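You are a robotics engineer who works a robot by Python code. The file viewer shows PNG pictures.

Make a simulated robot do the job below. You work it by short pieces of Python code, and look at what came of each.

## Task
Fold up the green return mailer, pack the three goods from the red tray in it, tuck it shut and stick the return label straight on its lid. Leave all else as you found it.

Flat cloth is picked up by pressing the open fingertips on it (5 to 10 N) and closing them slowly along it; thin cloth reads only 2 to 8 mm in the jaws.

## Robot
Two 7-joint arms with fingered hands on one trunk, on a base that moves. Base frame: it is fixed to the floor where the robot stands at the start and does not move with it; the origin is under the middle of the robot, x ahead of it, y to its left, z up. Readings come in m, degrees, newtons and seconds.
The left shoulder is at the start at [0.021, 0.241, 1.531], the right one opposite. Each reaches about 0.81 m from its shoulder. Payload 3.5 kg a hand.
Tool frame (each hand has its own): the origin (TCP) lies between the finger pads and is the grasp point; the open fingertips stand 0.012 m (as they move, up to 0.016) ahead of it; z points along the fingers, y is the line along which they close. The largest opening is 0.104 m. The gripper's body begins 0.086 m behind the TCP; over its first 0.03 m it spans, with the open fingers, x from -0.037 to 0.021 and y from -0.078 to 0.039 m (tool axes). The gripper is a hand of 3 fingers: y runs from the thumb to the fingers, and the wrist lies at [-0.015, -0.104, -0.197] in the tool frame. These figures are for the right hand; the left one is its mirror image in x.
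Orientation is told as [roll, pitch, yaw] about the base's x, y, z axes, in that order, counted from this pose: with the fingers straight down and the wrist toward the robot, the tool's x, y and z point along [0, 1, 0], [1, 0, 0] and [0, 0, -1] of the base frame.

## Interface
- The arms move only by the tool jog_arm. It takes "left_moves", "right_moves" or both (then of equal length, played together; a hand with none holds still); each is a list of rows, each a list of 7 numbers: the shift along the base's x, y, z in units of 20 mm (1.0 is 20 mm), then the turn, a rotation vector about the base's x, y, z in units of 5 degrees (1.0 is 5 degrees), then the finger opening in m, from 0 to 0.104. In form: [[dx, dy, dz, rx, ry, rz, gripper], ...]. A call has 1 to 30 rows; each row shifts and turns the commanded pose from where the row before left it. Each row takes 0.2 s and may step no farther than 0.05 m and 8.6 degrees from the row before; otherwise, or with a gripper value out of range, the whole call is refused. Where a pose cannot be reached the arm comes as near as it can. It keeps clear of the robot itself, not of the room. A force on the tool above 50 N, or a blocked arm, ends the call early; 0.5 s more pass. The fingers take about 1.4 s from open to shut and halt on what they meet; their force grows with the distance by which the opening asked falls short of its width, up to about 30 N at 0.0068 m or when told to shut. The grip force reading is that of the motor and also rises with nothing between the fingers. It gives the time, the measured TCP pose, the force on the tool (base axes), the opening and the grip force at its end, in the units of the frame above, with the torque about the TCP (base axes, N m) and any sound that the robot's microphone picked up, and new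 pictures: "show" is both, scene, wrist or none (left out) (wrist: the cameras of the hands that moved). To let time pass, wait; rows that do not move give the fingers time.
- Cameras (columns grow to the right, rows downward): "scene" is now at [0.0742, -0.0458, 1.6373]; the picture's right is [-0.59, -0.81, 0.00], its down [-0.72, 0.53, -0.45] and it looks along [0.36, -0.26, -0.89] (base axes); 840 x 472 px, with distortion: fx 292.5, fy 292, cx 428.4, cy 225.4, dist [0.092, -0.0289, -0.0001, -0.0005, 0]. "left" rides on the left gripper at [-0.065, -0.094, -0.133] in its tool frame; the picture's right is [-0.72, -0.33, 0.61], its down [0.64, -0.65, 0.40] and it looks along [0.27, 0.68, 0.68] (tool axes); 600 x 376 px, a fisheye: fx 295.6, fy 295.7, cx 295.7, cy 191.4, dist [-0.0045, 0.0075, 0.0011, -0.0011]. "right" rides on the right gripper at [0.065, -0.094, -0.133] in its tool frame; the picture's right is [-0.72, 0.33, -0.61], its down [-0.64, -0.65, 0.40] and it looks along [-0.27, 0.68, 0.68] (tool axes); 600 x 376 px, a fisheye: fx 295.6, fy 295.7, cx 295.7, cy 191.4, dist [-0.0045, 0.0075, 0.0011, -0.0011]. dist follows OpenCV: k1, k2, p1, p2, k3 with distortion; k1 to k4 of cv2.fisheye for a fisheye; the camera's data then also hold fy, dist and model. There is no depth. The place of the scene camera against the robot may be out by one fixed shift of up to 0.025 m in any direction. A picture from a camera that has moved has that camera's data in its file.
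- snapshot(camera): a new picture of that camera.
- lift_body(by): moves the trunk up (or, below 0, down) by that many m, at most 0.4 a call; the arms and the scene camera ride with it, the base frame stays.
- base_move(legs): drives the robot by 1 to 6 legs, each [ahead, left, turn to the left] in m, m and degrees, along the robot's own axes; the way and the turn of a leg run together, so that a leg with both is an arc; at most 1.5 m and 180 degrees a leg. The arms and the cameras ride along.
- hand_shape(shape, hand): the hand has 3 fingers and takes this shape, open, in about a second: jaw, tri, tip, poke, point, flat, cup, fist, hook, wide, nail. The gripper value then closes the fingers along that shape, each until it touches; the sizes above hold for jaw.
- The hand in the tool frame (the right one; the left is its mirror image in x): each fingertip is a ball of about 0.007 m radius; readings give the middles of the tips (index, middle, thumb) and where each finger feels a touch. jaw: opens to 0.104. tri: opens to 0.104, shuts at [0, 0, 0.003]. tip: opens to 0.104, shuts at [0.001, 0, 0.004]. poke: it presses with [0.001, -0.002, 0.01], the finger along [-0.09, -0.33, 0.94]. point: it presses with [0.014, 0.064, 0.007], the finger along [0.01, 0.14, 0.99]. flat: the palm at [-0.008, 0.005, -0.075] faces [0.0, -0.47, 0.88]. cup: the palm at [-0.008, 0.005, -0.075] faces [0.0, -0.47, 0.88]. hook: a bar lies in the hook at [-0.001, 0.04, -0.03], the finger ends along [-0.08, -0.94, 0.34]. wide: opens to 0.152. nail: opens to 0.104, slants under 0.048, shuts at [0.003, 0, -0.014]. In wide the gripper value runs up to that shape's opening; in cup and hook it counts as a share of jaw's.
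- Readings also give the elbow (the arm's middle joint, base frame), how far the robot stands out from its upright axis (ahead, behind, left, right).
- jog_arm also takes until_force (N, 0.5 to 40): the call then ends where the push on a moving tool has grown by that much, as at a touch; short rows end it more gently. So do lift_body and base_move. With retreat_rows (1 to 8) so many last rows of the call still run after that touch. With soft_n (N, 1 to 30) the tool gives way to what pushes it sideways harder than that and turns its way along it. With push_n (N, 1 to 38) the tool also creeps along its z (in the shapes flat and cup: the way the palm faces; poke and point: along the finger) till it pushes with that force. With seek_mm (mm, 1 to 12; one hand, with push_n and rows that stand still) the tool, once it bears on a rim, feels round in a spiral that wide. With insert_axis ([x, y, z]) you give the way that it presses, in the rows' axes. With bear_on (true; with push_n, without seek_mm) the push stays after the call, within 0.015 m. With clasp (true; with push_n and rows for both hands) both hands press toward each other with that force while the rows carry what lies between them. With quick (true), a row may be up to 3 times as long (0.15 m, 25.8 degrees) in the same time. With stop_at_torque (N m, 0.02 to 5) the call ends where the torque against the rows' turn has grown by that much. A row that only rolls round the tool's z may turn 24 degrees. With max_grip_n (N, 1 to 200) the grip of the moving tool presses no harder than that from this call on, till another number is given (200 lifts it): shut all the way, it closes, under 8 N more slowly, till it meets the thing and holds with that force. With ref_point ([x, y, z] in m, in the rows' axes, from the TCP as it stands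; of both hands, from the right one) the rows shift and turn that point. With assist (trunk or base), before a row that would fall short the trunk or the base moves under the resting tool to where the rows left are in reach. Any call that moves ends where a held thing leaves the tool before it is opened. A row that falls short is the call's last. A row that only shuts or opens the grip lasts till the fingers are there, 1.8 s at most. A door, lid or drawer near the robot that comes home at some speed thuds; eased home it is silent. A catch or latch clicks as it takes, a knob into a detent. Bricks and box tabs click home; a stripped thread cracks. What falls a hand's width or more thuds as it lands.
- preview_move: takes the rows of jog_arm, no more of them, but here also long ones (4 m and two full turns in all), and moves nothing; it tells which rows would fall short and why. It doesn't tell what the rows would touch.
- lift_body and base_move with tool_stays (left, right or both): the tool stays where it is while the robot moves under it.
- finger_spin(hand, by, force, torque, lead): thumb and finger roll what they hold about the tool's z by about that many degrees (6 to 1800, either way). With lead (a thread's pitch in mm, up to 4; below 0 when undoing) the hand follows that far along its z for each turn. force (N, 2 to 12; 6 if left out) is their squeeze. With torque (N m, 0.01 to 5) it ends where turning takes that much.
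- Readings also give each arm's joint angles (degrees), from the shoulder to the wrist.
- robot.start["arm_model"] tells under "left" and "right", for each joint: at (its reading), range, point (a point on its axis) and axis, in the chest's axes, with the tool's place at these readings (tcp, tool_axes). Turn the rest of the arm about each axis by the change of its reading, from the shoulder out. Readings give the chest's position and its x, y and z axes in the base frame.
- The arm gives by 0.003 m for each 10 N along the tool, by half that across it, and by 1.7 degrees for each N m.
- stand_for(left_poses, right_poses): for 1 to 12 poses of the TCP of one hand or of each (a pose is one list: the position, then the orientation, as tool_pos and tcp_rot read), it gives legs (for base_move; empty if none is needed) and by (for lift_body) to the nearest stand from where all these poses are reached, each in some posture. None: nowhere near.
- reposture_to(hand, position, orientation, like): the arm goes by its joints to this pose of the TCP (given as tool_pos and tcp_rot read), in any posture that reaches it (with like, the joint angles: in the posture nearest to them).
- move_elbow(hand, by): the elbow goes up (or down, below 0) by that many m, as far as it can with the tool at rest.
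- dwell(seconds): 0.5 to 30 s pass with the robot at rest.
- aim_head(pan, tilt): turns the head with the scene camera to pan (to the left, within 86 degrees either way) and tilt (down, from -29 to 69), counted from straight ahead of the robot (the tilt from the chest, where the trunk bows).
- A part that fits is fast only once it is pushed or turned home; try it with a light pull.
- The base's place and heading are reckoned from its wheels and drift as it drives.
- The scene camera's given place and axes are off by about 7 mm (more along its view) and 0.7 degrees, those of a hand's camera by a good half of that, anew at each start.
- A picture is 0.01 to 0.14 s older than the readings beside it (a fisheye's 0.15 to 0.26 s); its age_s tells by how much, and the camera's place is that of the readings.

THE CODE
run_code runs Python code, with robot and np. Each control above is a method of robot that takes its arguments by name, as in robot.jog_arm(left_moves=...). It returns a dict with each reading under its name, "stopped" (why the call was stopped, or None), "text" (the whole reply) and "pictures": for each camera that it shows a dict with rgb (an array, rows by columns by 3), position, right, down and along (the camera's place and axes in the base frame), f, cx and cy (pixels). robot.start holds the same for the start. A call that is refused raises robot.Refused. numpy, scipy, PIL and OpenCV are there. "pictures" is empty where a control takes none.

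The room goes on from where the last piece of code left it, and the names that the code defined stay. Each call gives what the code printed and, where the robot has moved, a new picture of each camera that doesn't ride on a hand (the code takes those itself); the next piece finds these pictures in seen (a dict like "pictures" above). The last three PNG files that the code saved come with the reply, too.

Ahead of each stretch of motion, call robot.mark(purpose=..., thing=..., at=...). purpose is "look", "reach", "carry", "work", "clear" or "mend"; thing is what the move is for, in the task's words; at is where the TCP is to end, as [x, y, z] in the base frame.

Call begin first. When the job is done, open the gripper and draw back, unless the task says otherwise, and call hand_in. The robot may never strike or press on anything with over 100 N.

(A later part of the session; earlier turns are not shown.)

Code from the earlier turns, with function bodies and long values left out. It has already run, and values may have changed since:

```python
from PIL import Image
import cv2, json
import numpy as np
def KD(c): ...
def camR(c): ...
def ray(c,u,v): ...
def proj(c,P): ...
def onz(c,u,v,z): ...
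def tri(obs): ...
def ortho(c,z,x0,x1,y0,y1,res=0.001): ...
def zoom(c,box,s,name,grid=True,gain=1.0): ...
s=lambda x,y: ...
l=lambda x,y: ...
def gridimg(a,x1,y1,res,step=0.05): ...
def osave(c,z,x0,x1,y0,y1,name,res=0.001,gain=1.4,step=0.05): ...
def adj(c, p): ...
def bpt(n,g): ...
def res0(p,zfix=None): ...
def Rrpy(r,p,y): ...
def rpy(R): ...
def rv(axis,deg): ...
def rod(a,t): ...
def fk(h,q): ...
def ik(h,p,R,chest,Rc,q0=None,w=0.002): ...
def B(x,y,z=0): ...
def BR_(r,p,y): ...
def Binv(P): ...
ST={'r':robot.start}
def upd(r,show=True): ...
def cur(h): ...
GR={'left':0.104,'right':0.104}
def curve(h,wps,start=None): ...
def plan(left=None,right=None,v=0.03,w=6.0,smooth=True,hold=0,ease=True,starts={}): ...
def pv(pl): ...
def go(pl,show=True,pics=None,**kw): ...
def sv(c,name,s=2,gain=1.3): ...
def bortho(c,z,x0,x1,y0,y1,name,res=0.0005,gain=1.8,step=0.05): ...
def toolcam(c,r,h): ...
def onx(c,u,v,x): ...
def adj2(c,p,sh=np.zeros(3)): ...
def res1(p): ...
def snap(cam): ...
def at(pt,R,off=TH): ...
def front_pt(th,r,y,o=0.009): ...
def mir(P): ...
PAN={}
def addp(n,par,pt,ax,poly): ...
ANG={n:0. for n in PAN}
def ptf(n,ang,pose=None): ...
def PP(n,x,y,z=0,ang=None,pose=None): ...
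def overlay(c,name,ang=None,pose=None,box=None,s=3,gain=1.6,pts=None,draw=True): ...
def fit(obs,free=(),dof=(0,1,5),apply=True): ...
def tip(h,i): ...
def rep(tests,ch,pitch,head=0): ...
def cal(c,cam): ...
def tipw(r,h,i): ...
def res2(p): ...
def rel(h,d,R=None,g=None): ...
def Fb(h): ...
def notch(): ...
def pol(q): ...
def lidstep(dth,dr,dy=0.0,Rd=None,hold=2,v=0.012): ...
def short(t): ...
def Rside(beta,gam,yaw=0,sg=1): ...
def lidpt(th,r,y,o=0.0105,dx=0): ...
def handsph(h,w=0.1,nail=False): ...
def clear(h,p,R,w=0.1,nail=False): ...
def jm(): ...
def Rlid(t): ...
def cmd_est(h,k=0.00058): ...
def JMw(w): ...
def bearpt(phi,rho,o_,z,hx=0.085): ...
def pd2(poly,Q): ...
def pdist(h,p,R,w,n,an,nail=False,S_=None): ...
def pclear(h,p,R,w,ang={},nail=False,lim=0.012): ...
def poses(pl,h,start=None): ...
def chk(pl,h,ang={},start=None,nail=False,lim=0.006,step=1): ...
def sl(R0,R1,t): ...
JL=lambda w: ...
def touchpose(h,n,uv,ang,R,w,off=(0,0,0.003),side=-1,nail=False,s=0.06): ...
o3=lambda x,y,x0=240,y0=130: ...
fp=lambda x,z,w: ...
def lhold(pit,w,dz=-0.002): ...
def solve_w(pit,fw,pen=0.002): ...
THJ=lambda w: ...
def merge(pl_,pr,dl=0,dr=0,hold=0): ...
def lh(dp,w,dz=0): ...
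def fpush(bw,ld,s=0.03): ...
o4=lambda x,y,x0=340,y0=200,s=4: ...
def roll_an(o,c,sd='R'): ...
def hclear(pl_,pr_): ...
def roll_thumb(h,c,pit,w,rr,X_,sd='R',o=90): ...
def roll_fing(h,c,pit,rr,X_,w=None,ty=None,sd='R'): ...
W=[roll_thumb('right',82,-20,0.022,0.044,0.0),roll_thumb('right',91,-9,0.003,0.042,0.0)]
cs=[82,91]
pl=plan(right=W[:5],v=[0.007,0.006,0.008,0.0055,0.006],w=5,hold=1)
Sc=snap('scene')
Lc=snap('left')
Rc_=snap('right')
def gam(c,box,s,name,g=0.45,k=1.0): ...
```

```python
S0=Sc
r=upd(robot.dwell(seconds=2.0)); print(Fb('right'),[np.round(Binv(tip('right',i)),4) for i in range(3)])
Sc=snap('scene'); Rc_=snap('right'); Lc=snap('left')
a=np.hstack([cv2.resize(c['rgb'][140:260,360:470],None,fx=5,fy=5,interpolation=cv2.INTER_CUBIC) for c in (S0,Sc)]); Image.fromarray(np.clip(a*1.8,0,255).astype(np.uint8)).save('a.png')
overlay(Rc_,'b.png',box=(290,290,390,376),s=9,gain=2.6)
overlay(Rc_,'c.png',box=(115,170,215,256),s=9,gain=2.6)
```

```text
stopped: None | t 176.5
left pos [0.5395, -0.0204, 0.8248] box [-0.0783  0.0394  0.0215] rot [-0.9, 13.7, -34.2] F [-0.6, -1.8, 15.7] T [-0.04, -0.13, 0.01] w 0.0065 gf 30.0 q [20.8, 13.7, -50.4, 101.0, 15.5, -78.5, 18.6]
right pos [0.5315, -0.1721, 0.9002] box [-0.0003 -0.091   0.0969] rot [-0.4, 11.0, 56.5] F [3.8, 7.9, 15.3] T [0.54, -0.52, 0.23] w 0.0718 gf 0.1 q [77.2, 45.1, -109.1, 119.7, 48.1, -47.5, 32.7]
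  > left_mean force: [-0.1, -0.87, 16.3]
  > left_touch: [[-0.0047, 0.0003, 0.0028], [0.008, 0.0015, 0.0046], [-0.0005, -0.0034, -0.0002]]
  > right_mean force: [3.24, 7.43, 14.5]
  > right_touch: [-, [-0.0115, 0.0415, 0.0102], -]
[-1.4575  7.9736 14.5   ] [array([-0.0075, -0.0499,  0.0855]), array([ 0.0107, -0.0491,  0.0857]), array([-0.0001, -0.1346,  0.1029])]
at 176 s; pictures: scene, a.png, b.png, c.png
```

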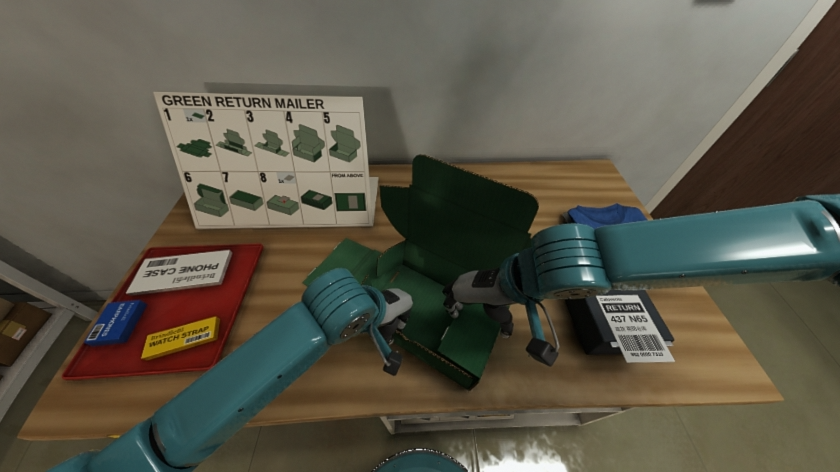

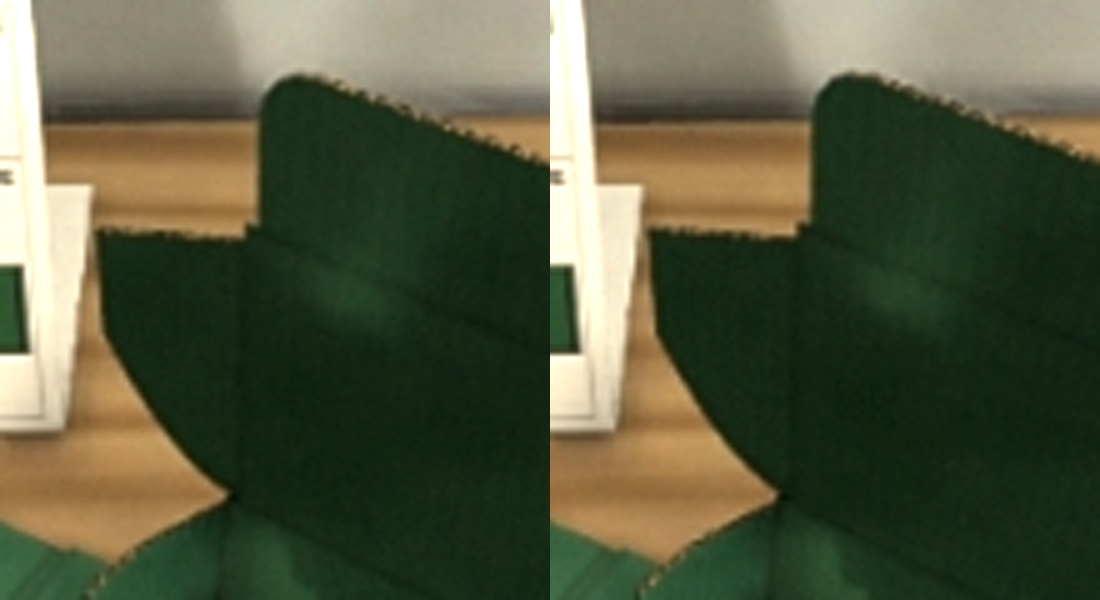

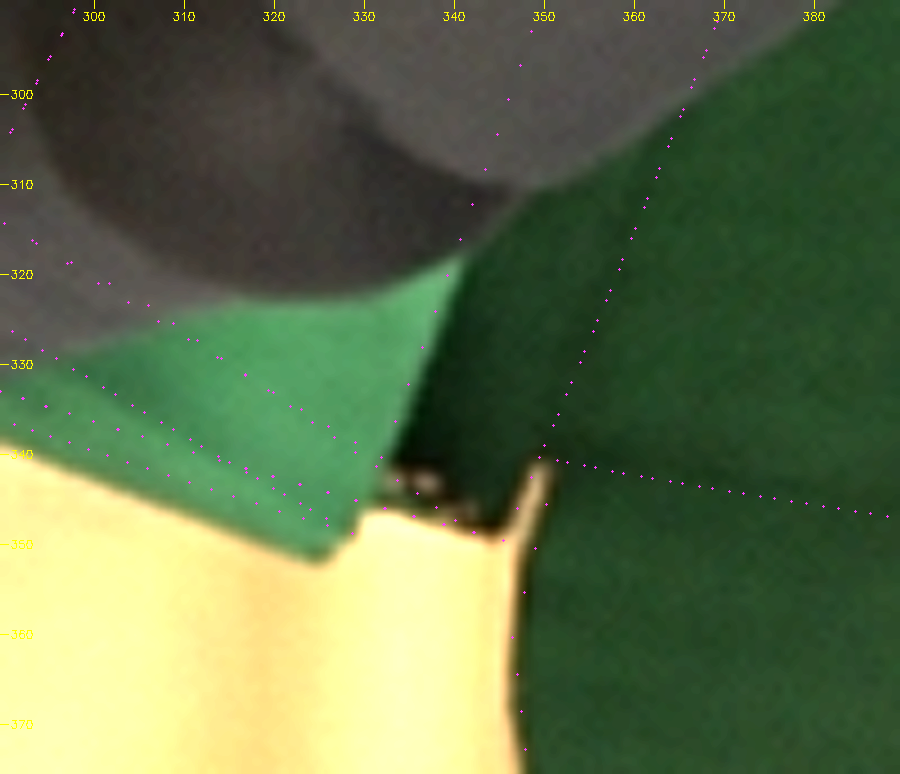

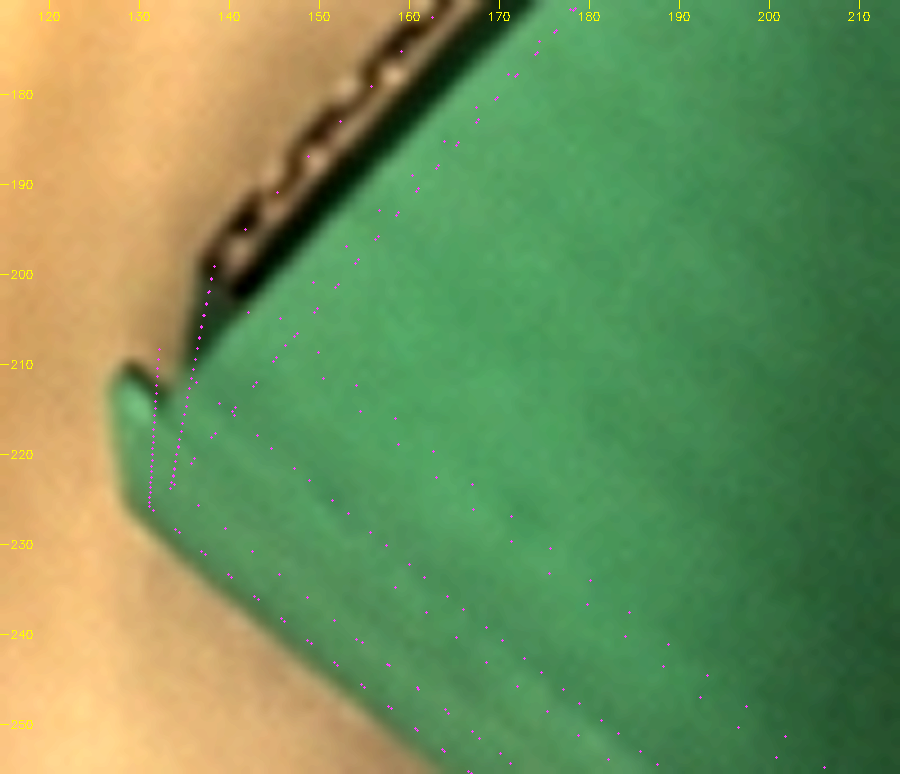

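```python
def quant(pl):
    for k,rows in pl.items():
        g=[x[6] for x in rows]; q=list(g)
        for i in range(len(g)-2,-1,-1): q[i]=q[i+1] if abs(g[i]-q[i+1])<0.0031 else g[i]
        g0=GR[k[:-6]]
        if abs(q[0]-g0)<0.0031 and (q[0]!=q[-1] or abs(q[0]-g0)<0.0015):
            v0=q[0]
            for i in range(len(q)):
                if q[i]!=v0: break
                q[i]=g0
        pl[k]=[list(x[:6])+[float(w)] for x,w in zip(rows,q)]
    return pl
def span(h,f,t,X_=0.0,sg=-1):
    # f,t: (Y,z) of finger-pair and thumb tip centres in the box frame
    d=np.array(f)-np.array(t); L=np.linalg.norm(d); w=max(0.0,L-0.014); pit=-np.degrees(np.arctan2(d[1]+0.0017,-sg*d[0]))
    R=BR_(0,pit,-90*sg); off=JMw(w)*([-1,1,1] if h=='left' else 1)
    return (at(B(X_,f[0],f[1]),R,off),R,w)
st=cmd_est('right'); print(np.round(Binv(st[0]+st[1]@JMw(0.072)),4),np.round(Binv(st[0]+st[1]@THJ(0.072)),4))
W=[span('right',(-0.054,0.091),(-0.146,0.088),0.003),span('right',(-0.054,0.093),(-0.143,0.072),0.003),span('right',(-0.056,0.093),(-0.1305,0.068),0.003)]
for p,R,w in W: print(np.round(Binv(p),3),rpy(R),round(w,3),pclear('right',p,R,w,roll_an(90,88),lim=0.005))
pl=quant(plan(right=W,v=[0.005,0.006,0.003],w=4,starts={'right':st},hold=2)); pv(pl)
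robot.mark(purpose='mend',thing='right side wall of the mailer',at=list(W[-1][0]))
r=go(pl); print(Fb('left'),Fb('right'),[np.round(Binv(tip(h,i)),4) for h in ('right',) for i in range(3)])
Sc=snap('scene'); Lc=snap('left'); Rc_=snap('right'); ANG.update(roll_an(90,88))
overlay(Sc,'a.png',box=(380,220,600,420),s=5,gain=2.3); overlay(Lc,'c.png',s=2,gain=2.2); overlay(Rc_,'b.png',s=2,gain=2)
```

```text
[ 0.0029 -0.0527  0.0753] [ 0.0002 -0.1363  0.0954]
[ 0.    -0.1    0.092] [ 0.     -2.9245 56.0806] 0.078 {'inR': (-0.0029, 50)}
[ 0.    -0.099  0.085] [  0.     -14.3086  56.0806] 0.077 {'inR': (-0.0009, 50)}
[ 0.    -0.094  0.083] [ -0.     -19.7171  56.0806] 0.065 {'outR': (-0.0015, 40), 'topR': (0.0037, 39), 'inR': (-0.0008, 50)}
12 rows: every row is in reach
right fingertips at the last pose, as now bent (base frame): [[0.545, -0.14, 0.897], [0.559, -0.15, 0.897], [0.503, -0.212, 0.868]]
stopped: None | t 179.4
left pos [0.5395, -0.0205, 0.8247] box [-0.0782  0.0393  0.0214] rot [-0.9, 13.8, -34.2] F [0.0, -1.0, 17.0] T [-0.03, -0.06, 0.03] w 0.0065 gf 29.5 q [20.8, 13.7, -50.4, 101.0, 15.5, -78.6, 18.6]
right pos [0.525, -0.1792, 0.8859] box [-0.0017 -0.1005  0.0826] rot [0.2, -18.7, 56.1] F [-0.7, -1.1, 3.9] T [-0.19, 0.13, -0.02] w 0.0675 gf 9.7 q [45.6, 61.7, -90.4, 119.5, 6.4, -14.6, 45.6]
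  > left_mean force: [-0.01, 0.26, 16.73]
  > left_touch: [[-0.0052, 0.0001, 0.0029], [0.0075, 0.0011, 0.0041], [0.0, -0.0032, 0.0004]]
  > right_mean force: [-1.16, -2.57, 5.31]
  > right_touch: [[0.0076, 0.0447, 0.0113], [-0.0151, 0.0449, 0.0125], [-0.0004, -0.0334, 0.0043]]
  > right joints allow a turn about the tool's z of: [140.0, -270.0]
[-0.1534  0.2102 16.73  ] [ 0.4715 -2.78    5.31  ] [array([-0.0072, -0.0596,  0.0919]), array([ 0.0089, -0.0567,  0.0931]), array([-0.0017, -0.1362,  0.0674])]
at 180 s; pictures: scene, a.png, c.png, b.png
```

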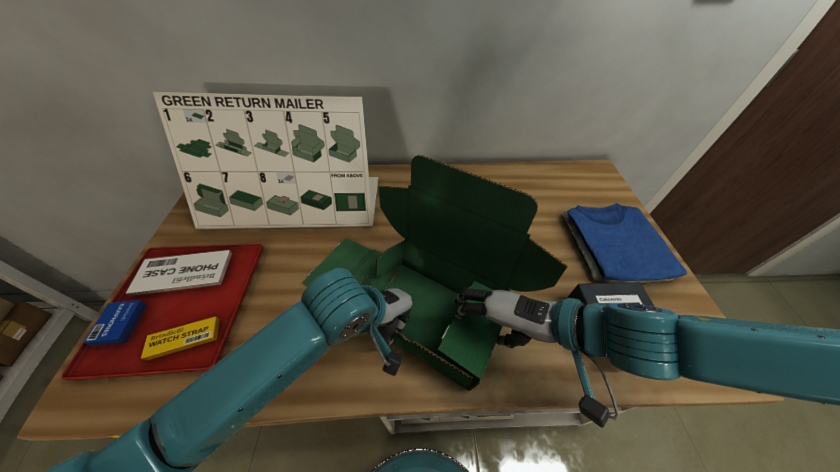

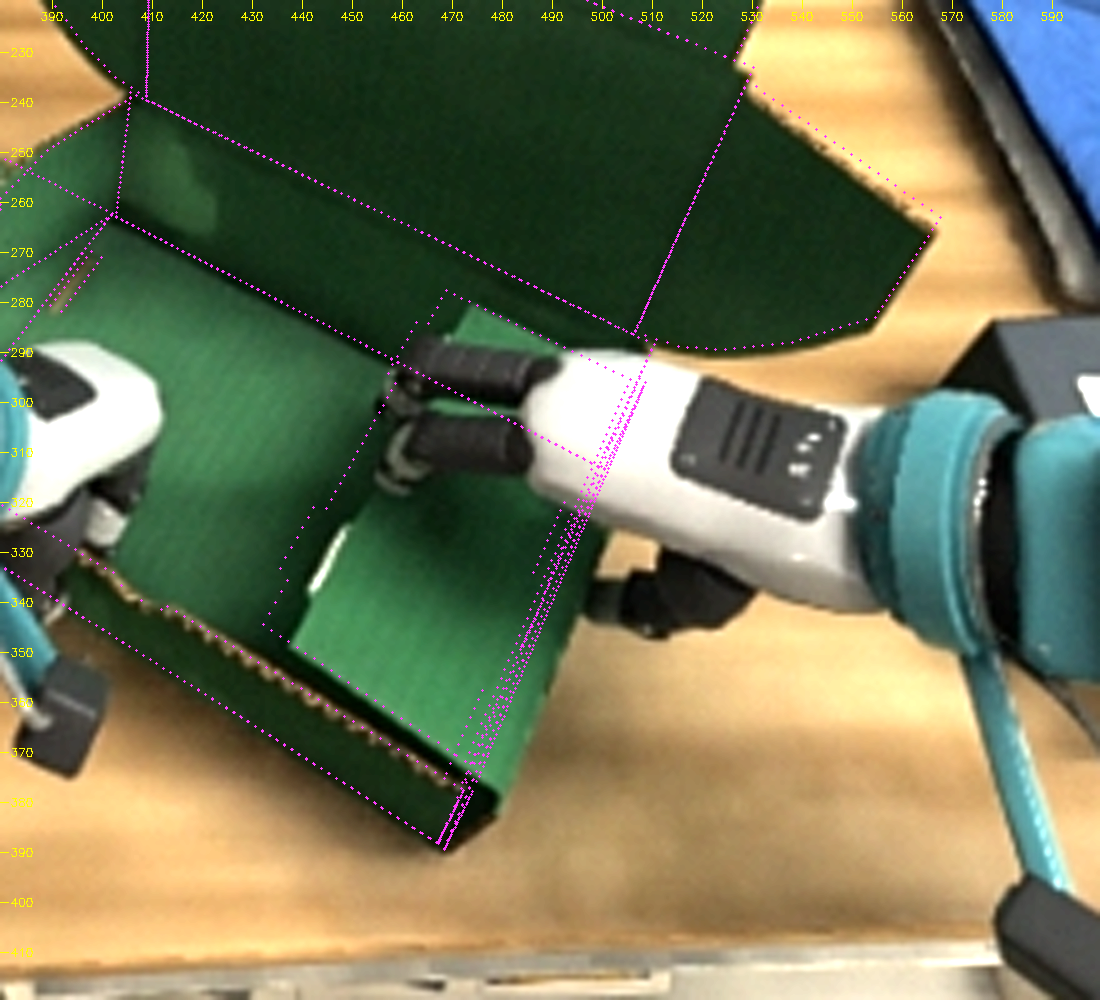

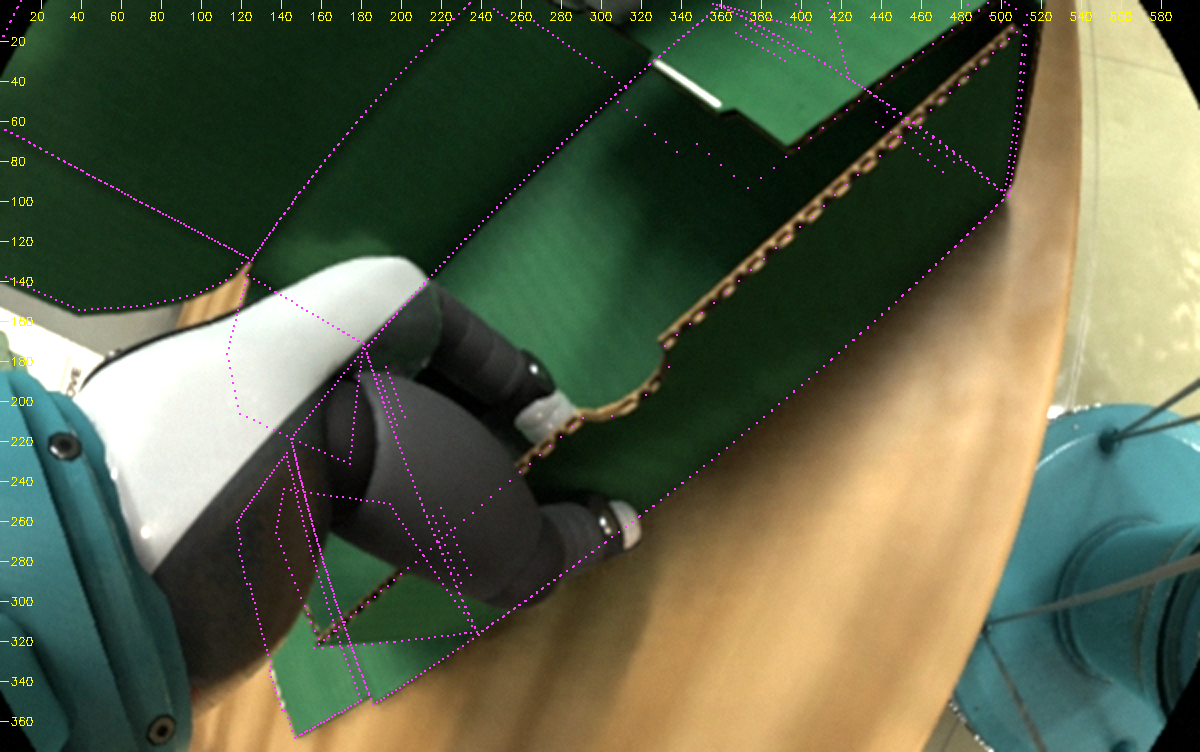

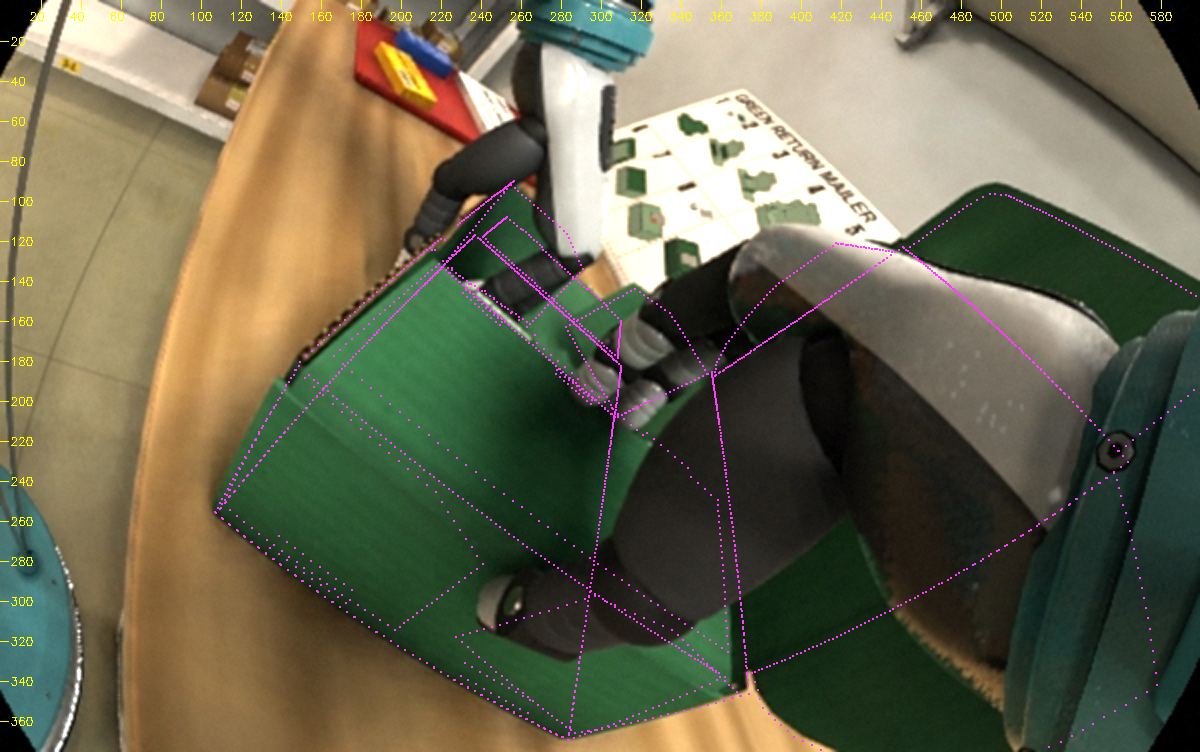

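```python
st=cmd_est('right')
W=[span('right',(-0.056,0.092),(-0.1285,0.067),0.003),span('right',(-0.061,0.091),(-0.1275,0.066),0.003)]
for p,R,w in W: print(np.round(Binv(p),3),rpy(R),round(w,3))
pl=quant(plan(right=W,v=[0.003,0.002],w=4,starts={'right':st},hold=2)); print(np.round(pl['right_moves'],3))
robot.mark(purpose='work',thing='right side wall of the mailer',at=list(W[-1][0]))
r=go(pl); print(Fb('left'),Fb('right'),[np.round(Binv(tip(h,i)),4) for h in ('right',) for i in range(3)])
Sc=snap('scene'); Lc=snap('left'); Rc_=snap('right'); ANG.update(roll_an(90,90))
overlay(Sc,'a.png',box=(380,220,600,420),s=5,gain=2.3); overlay(Lc,'c.png',box=(280,0,580,150),s=4,gain=2.6); overlay(Rc_,'b.png',s=2,gain=2)
```

```text
[ 0.    -0.093  0.082] [  0.     -20.2175  56.0806] 0.063
[ 0.    -0.095  0.081] [ -0.     -21.8756  56.0806] 0.057
[[ 0.084  0.071  0.05   0.03  -0.028 -0.005  0.065]
 [ 0.117  0.088  0.066  0.06  -0.057 -0.009  0.065]
 [ 0.047  0.03   0.024  0.06  -0.057 -0.009  0.065]
 [-0.022 -0.037 -0.021  0.182 -0.125 -0.001  0.057]
 [-0.036 -0.049 -0.029  0.102 -0.069 -0.     0.057]
 [ 0.     0.     0.     0.     0.     0.     0.057]
 [ 0.     0.     0.     0.     0.     0.     0.057]]
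stopped: None | t 181.1
left pos [0.5395, -0.0205, 0.8247] box [-0.0782  0.0393  0.0214] rot [-0.6, 13.7, -34.2] F [0.1, 0.5, 16.5] T [-0.04, -0.11, 0.03] w 0.0065 gf 29.9 q [20.8, 13.7, -50.4, 101.0, 15.5, -78.5, 18.6]
right pos [0.5283, -0.1768, 0.8893] box [-0.0003 -0.0966  0.086 ] rot [0.1, -21.1, 56.2] F [-4.1, -2.9, 6.7] T [-0.38, 0.25, 0.05] w 0.0649 gf 24.5 q [41.3, 61.7, -86.1, 118.7, 3.1, -12.0, 47.0]
  > left_mean force: [-0.21, 0.6, 16.17]
  > left_touch: [[-0.0048, -0.0005, 0.003], [0.0081, 0.0017, 0.0044], [0.0002, -0.0025, 0.0003]]
  > right_mean force: [-3.65, -2.45, 6.14]
  > right_touch: [[0.0077, 0.0445, 0.0115], [-0.014, 0.0449, 0.0116], [0.0, -0.0341, 0.0042]]
  > right joints allow a turn about the tool's z of: [140.0, -270.0]
[-0.5091  0.3807 16.17  ] [-1.6617 -4.0699  6.14  ] [array([-0.0061, -0.0569,  0.0978]), array([ 0.0103, -0.0539,  0.0978]), array([-0.0002, -0.132 ,  0.0697])]
at 181 s; pictures: scene, a.png, c.png, b.png
```

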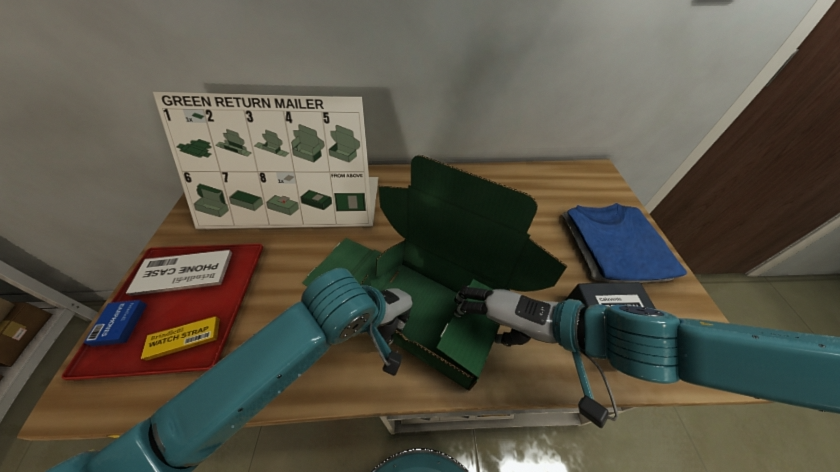

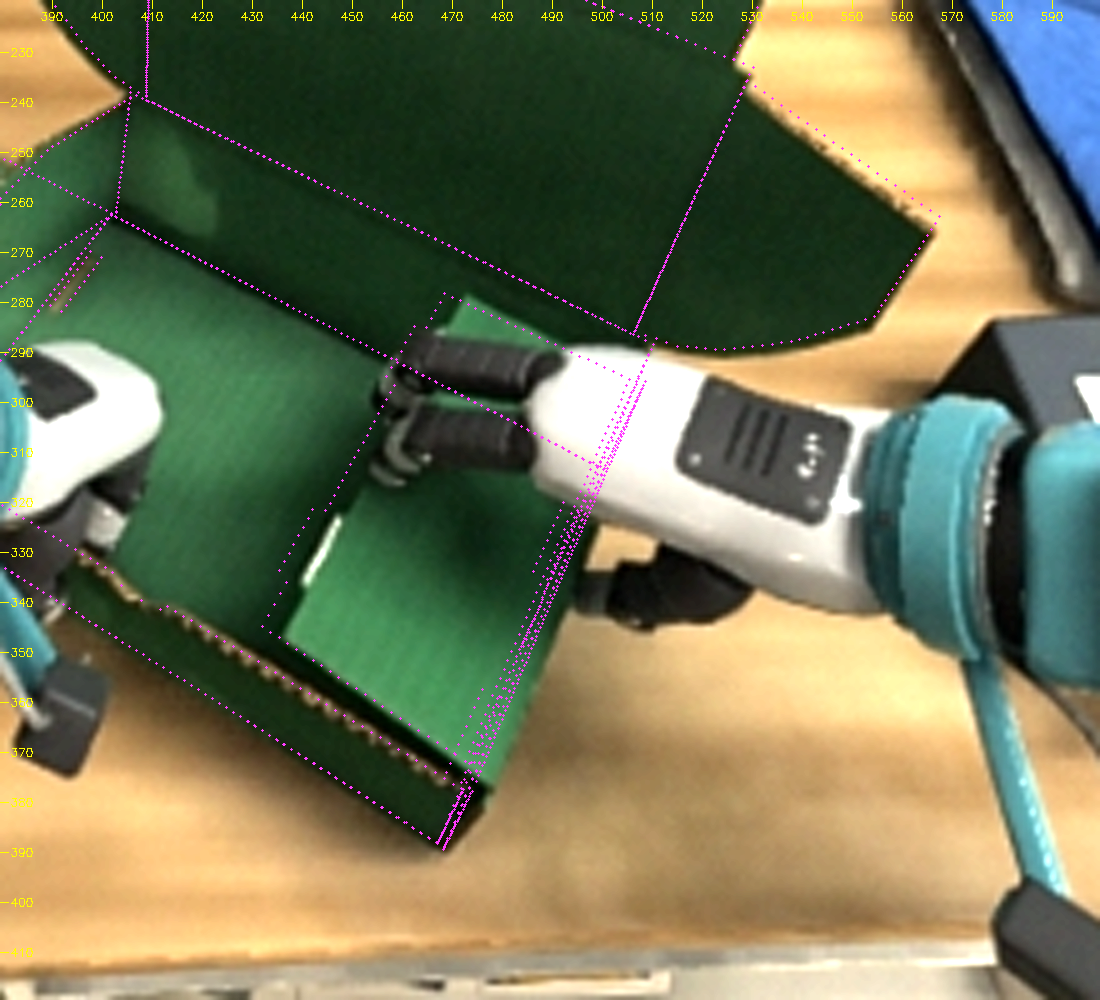

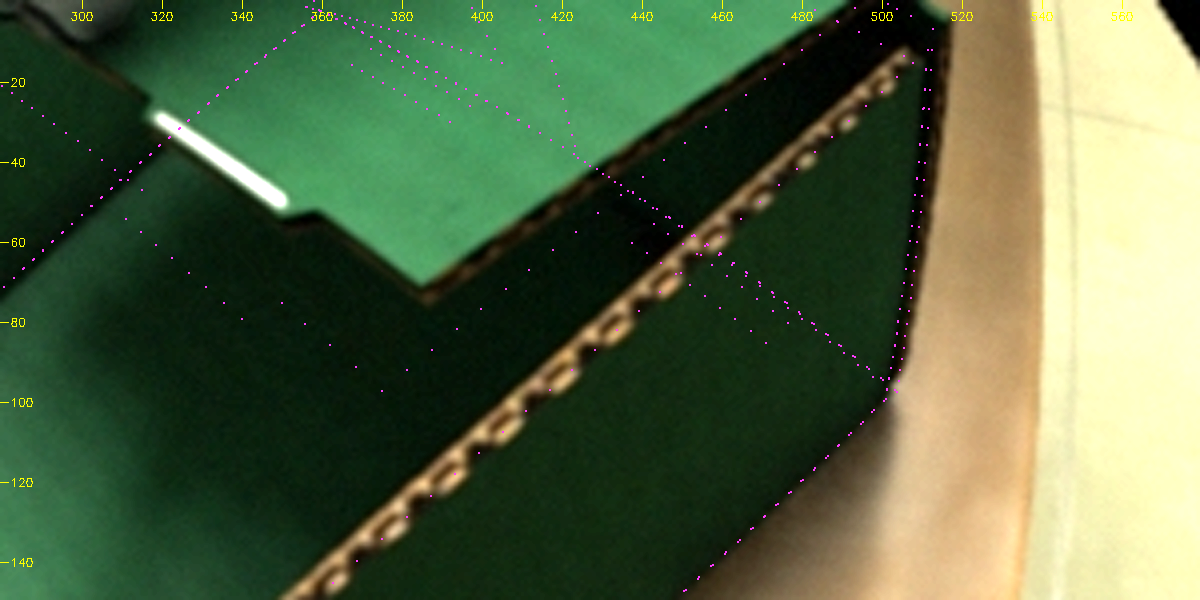

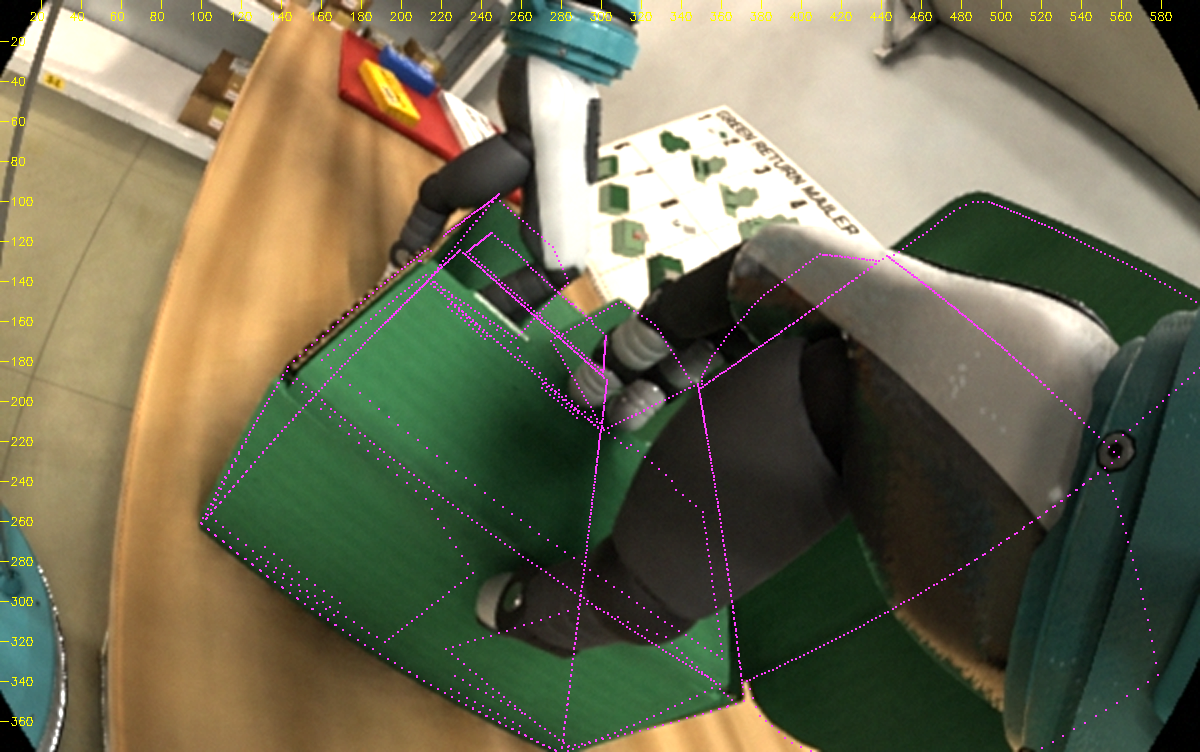

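```python
ANG.update(roll_an(87,86))
fit([(Lc,'ifR',386,75),(Sc,'ifR',*o4(285,640,380,220,5)),(Sc,'ibR',*o4(467,295,380,220,5)),(Sc,'ofR',*o4(488,812,380,220,5)),(Rc_,'ofR',138,188),(Sc,'ftR',*o4(937,231,380,220,5))],free=['outR','inR','back'],dof=())
def inpanel(n,P,an=None):
    Rp,t=ptf(n,{**ANG,**(an or {})}); return np.round((np.array(P)-t)@Rp,4)
print([inpanel('inR',tip('right',i)) for i in range(2)],inpanel('outR',tip('right',2)), ST['r']['right_fingertips'])
overlay(Rc_,'b.png',box=(90,110,390,376),s=4,gain=2.2)
```

```text
pose [0. 0. 0. 0. 0. 0.] {'outR': np.float64(85.0), 'inR': np.float64(47.6), 'back': np.float64(77.5)}
res [[-0.7, 0.3], [-0.3, -1.4], [-0.3, 0.0], [0.9, -1.5], [-2.4, 3.6], [-0.3, -0.1]]
{'c': array([ 0.5825, -0.0968,  0.8033]), 'yaw': np.float64(-33.919357514770915)}
[array([-0.0061, -0.2742, -0.0095]), array([ 0.0103, -0.2772, -0.0093])] [-0.0002 -0.1918 -0.0044] [[0.0057, 0.0413, 0.0033], [-0.0107, 0.0441, 0.0043], [0.0, -0.0389, 0.0025]]
at 181 s; pictures: b.png
```

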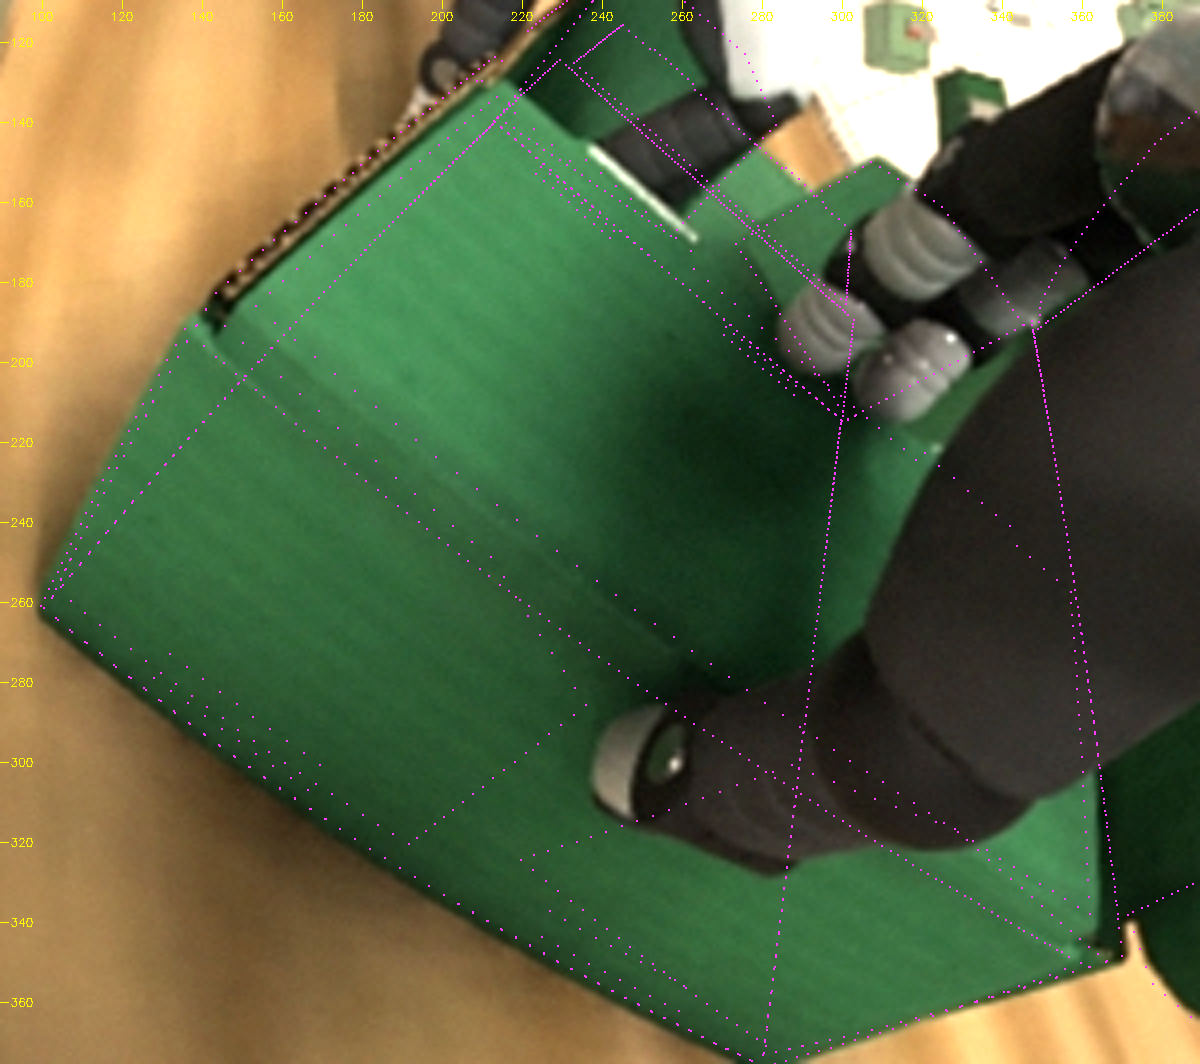

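```python
def fpos(c,rr,o=90.5,dY=0.003,sd='R'):
    sg=-1 if sd=='R' else 1; q=Binv(PP('in'+sd,0,sg*(0.2065+rr),ang=roll_an(o,c,sd))); Rp,t=ptf('in'+sd,{**ANG,**roll_an(o,c,sd)})
    q=Binv(t+Rp@np.array([0,sg*(0.2065+rr),-0.0095])); return (q[1]-sg*dY,q[2])
st=cmd_est('right')
W=[]
for c,rr,tz,ty in [(88,0.068,0.066,-0.1295),(100,0.0675,0.063,-0.13),(113,0.067,0.058,-0.1305),(127,0.066,0.049,-0.1305)]:
    W.append(span('right',fpos(c,rr),(ty,tz),0.003)); p,R,w=W[-1]; print(c,np.round(fpos(c,rr),4),np.round(Binv(p),3),rpy(R),round(w,3))
pl=quant(plan(right=W,v=[0.003,0.004,0.005,0.005],w=4,starts={'right':st},hold=2)); print(np.round([x[6] for x in pl['right_moves']],4))
robot.mark(purpose='work',thing='right inner wall of the mailer',at=list(W[-1][0]))
r=go(pl); print(Fb('left'),Fb('right'),[np.round(Binv(tip(h,i)),4) for h in ('right',) for i in range(3)])
Sc=snap('scene'); Lc=snap('left'); Rc_=snap('right'); ANG.update(roll_an(90,124))
overlay(Sc,'a.png',box=(380,220,600,420),s=5,gain=2.3); overlay(Lc,'c.png',box=(280,0,580,150),s=4,gain=2.6); overlay(Rc_,'b.png',s=2,gain=2)
```

```text
88 [-0.0448  0.0941] [ 0.    -0.088  0.083] [ -0.     -19.4056  56.0806] 0.075
100 [-0.0439  0.0793] [ 0.    -0.088  0.074] [  0.     -11.8178  56.0806] 0.074
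113 [-0.0463  0.0636] [ 0.    -0.089  0.064] [-0.     -4.9402 56.0806] 0.07
127 [-0.0529  0.0481] [ 0.    -0.092  0.051] [ 0.     -0.623  56.0806] 0.064
[0.0607 0.0681 0.0745 0.0745 0.0714 0.0714 0.0714 0.0672 0.0672 0.0636
 0.0636 0.0636 0.0636]
stopped: None | t 184.2
left pos [0.5394, -0.0204, 0.8247] box [-0.0784  0.0393  0.0214] rot [-0.6, 13.6, -34.2] F [1.4, 0.1, 15.3] T [-0.06, -0.06, 0.01] w 0.0065 gf 29.7 q [20.8, 13.7, -50.4, 100.9, 15.4, -78.4, 18.6]
right pos [0.5351, -0.1708, 0.8698] box [ 0.002  -0.0879  0.0665] rot [-0.2, -2.7, 56.3] F [-4.7, -3.8, 25.8] T [0.69, -0.46, 0.05] w 0.0644 gf 2.9 q [66.8, 51.0, -108.0, 117.3, 27.3, -30.7, 39.7]
  > left_mean force: [1.55, 0.12, 15.59]
  > left_touch: [[-0.0053, 0.0005, 0.0026], [0.0085, 0.0011, 0.005], [0.0005, -0.0025, 0.0001]]
  > right_mean force: [-3.91, -3.94, 27.44]
  > right_touch: [[0.0063, 0.0388, 0.009], [-0.0115, 0.0393, 0.008], [-0.0005, -0.035, 0.0023]]
  > right joints allow a turn about the tool's z of: [100.0, -20.0]
[ 1.2193  0.9645 15.59  ] [-1.046  -5.4514 27.44  ] [array([-0.0036, -0.0484,  0.0641]), array([ 0.0129, -0.0469,  0.0656]), array([ 0.0023, -0.1276,  0.0614])]
at 184 s; pictures: scene, a.png, c.png, b.png
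```

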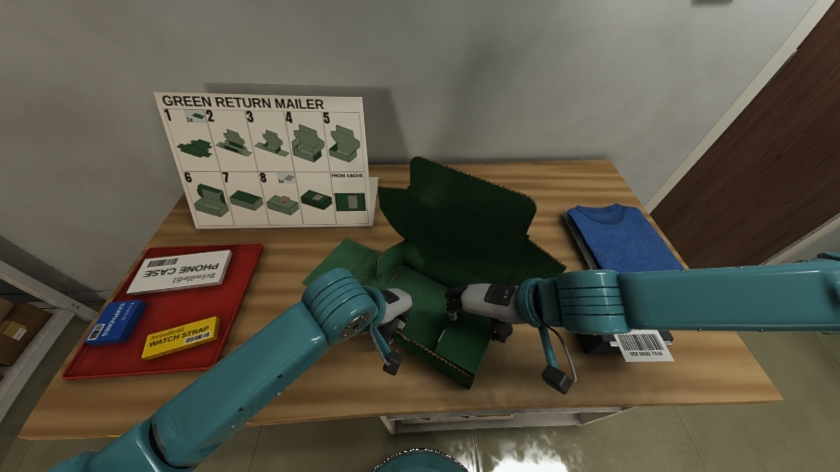

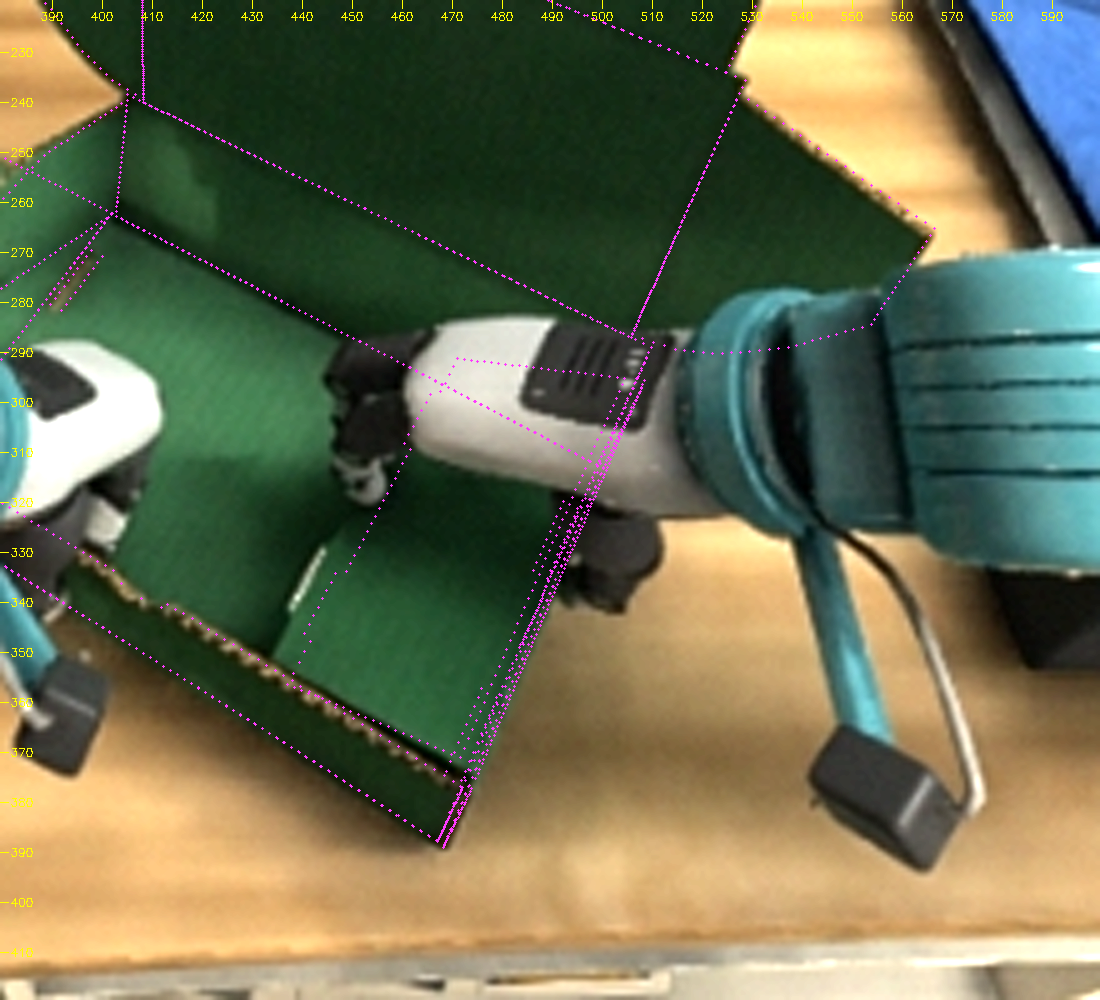

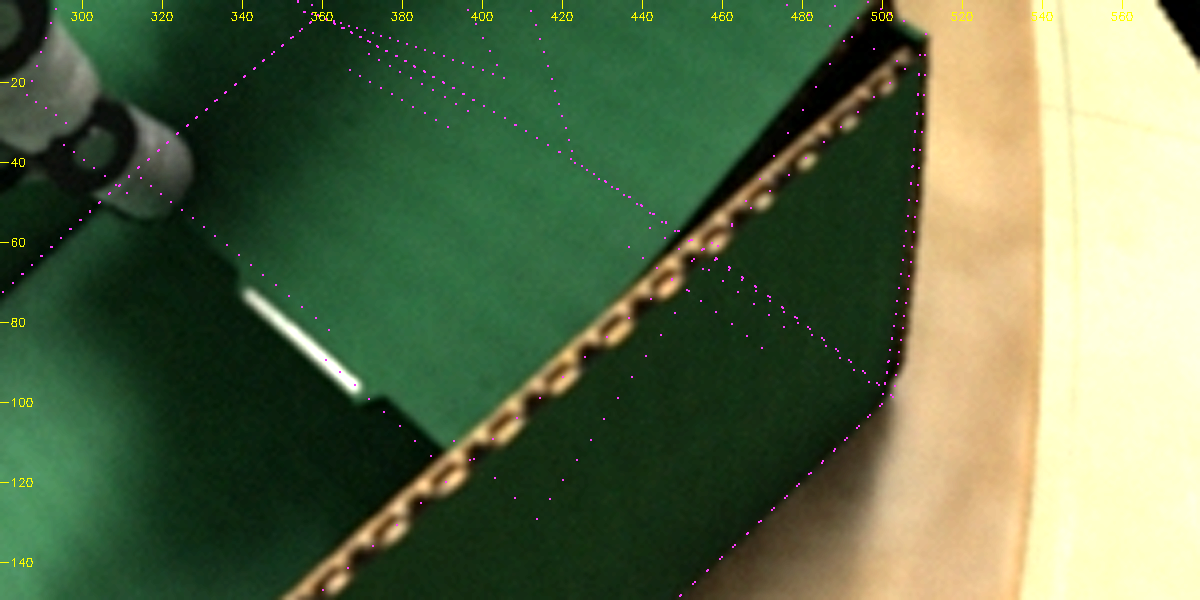

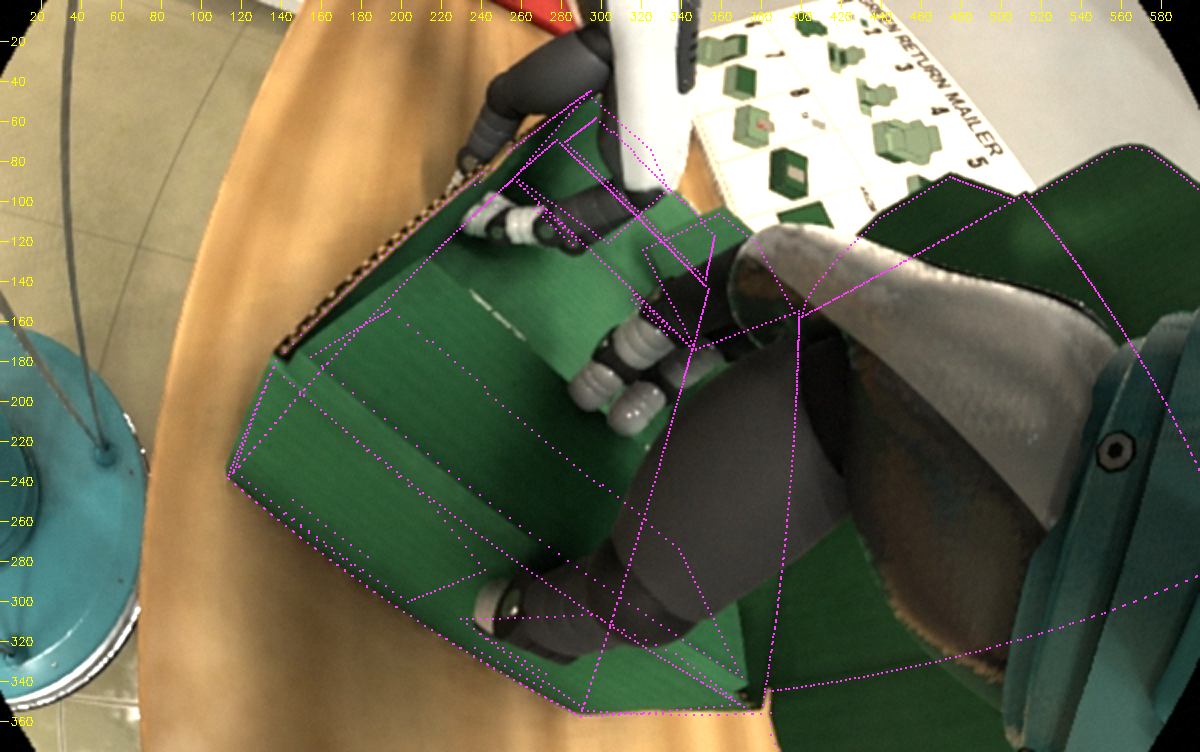

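```python
ANG.update(roll_an(90,112),back=78.3)
gam(Rc_,(115,150,215,230),11,'a.png',0.7,2.6); gam(Rc_,(320,290,420,370),11,'b.png',0.6,2.6); gam(Lc,(460,0,540,60),13,'c.png',0.5,3.0)
for al in (0,20,40,56,75):
    an={'topR':al,'inR':112-al}
    print(al,[np.round((proj(Rc_,PP(n,x,y,ang=an))[0]-o+0.5)*11) .tolist() for n,x,y,o in [('outR',-0.074,-0.199,[115,150]),('inR',-0.074,-0.2065,[115,150]),('outR',0.074,-0.199,[320,290]),('inR',0.074,-0.2065,[320,290])]],
      [np.round((proj(Lc,PP(n,x,y,ang=an))[0]-[460,0]+0.5)*13).tolist() for n,x,y in [('outR',-0.079,-0.199),('inR',-0.074,-0.2065)]])
for e in (85,90,100,110): print(e,[np.round((proj(Rc_,PP('beR',0.152-0.0625*d,-0.119-d,ang={'beR':e}))[0]-[320,290]+0.5)*11).tolist() for d in (0,0.01,0.02)])
print(PAN['topR']['poly'],PAN['inR']['poly'])
```

```text
0 [[327.0, 453.0], [373.0, 366.0], [485.0, 646.0], [594.0, 631.0]] [[668.0, 110.0], [547.0, -122.0]]
20 [[327.0, 453.0], [409.0, 330.0], [485.0, 646.0], [595.0, 589.0]] [[668.0, 110.0], [508.0, -78.0]]
40 [[327.0, 453.0], [434.0, 310.0], [485.0, 646.0], [583.0, 556.0]] [[668.0, 110.0], [473.0, -18.0]]
56 [[327.0, 453.0], [444.0, 307.0], [485.0, 646.0], [564.0, 537.0]] [[668.0, 110.0], [451.0, 36.0]]
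75 [[327.0, 453.0], [444.0, 318.0], [485.0, 646.0], [535.0, 526.0]] [[668.0, 110.0], [437.0, 100.0]]
85 [[612.0, 729.0], [532.0, 685.0], [445.0, 637.0]]
90 [[612.0, 729.0], [535.0, 671.0], [451.0, 609.0]]
100 [[612.0, 729.0], [541.0, 646.0], [464.0, 556.0]]
110 [[612.0, 729.0], [549.0, 623.0], [482.0, 509.0]]
[[-0.074  -0.199   0.    ]
 [ 0.074  -0.199   0.    ]
 [ 0.074  -0.2065  0.    ]
 [-0.074  -0.2065  0.    ]] [[-0.074  -0.2065  0.    ]
 [ 0.074  -0.2065  0.    ]
 [ 0.0715 -0.28    0.    ]
 [ 0.055  -0.28    0.    ]
 [ 0.053  -0.284   0.    ]
 [ 0.029  -0.284   0.    ]
 [ 0.027  -0.28    0.    ]
 [-0.027  -0.28    0.    ]
 [-0.029  -0.284   0.    ]
 [-0.053  -0.284   0.    ]
 [-0.055  -0.28    0.    ]
 [-0.0715 -0.28    0.    ]]
at 184 s; pictures: a.png, b.png, c.png
```

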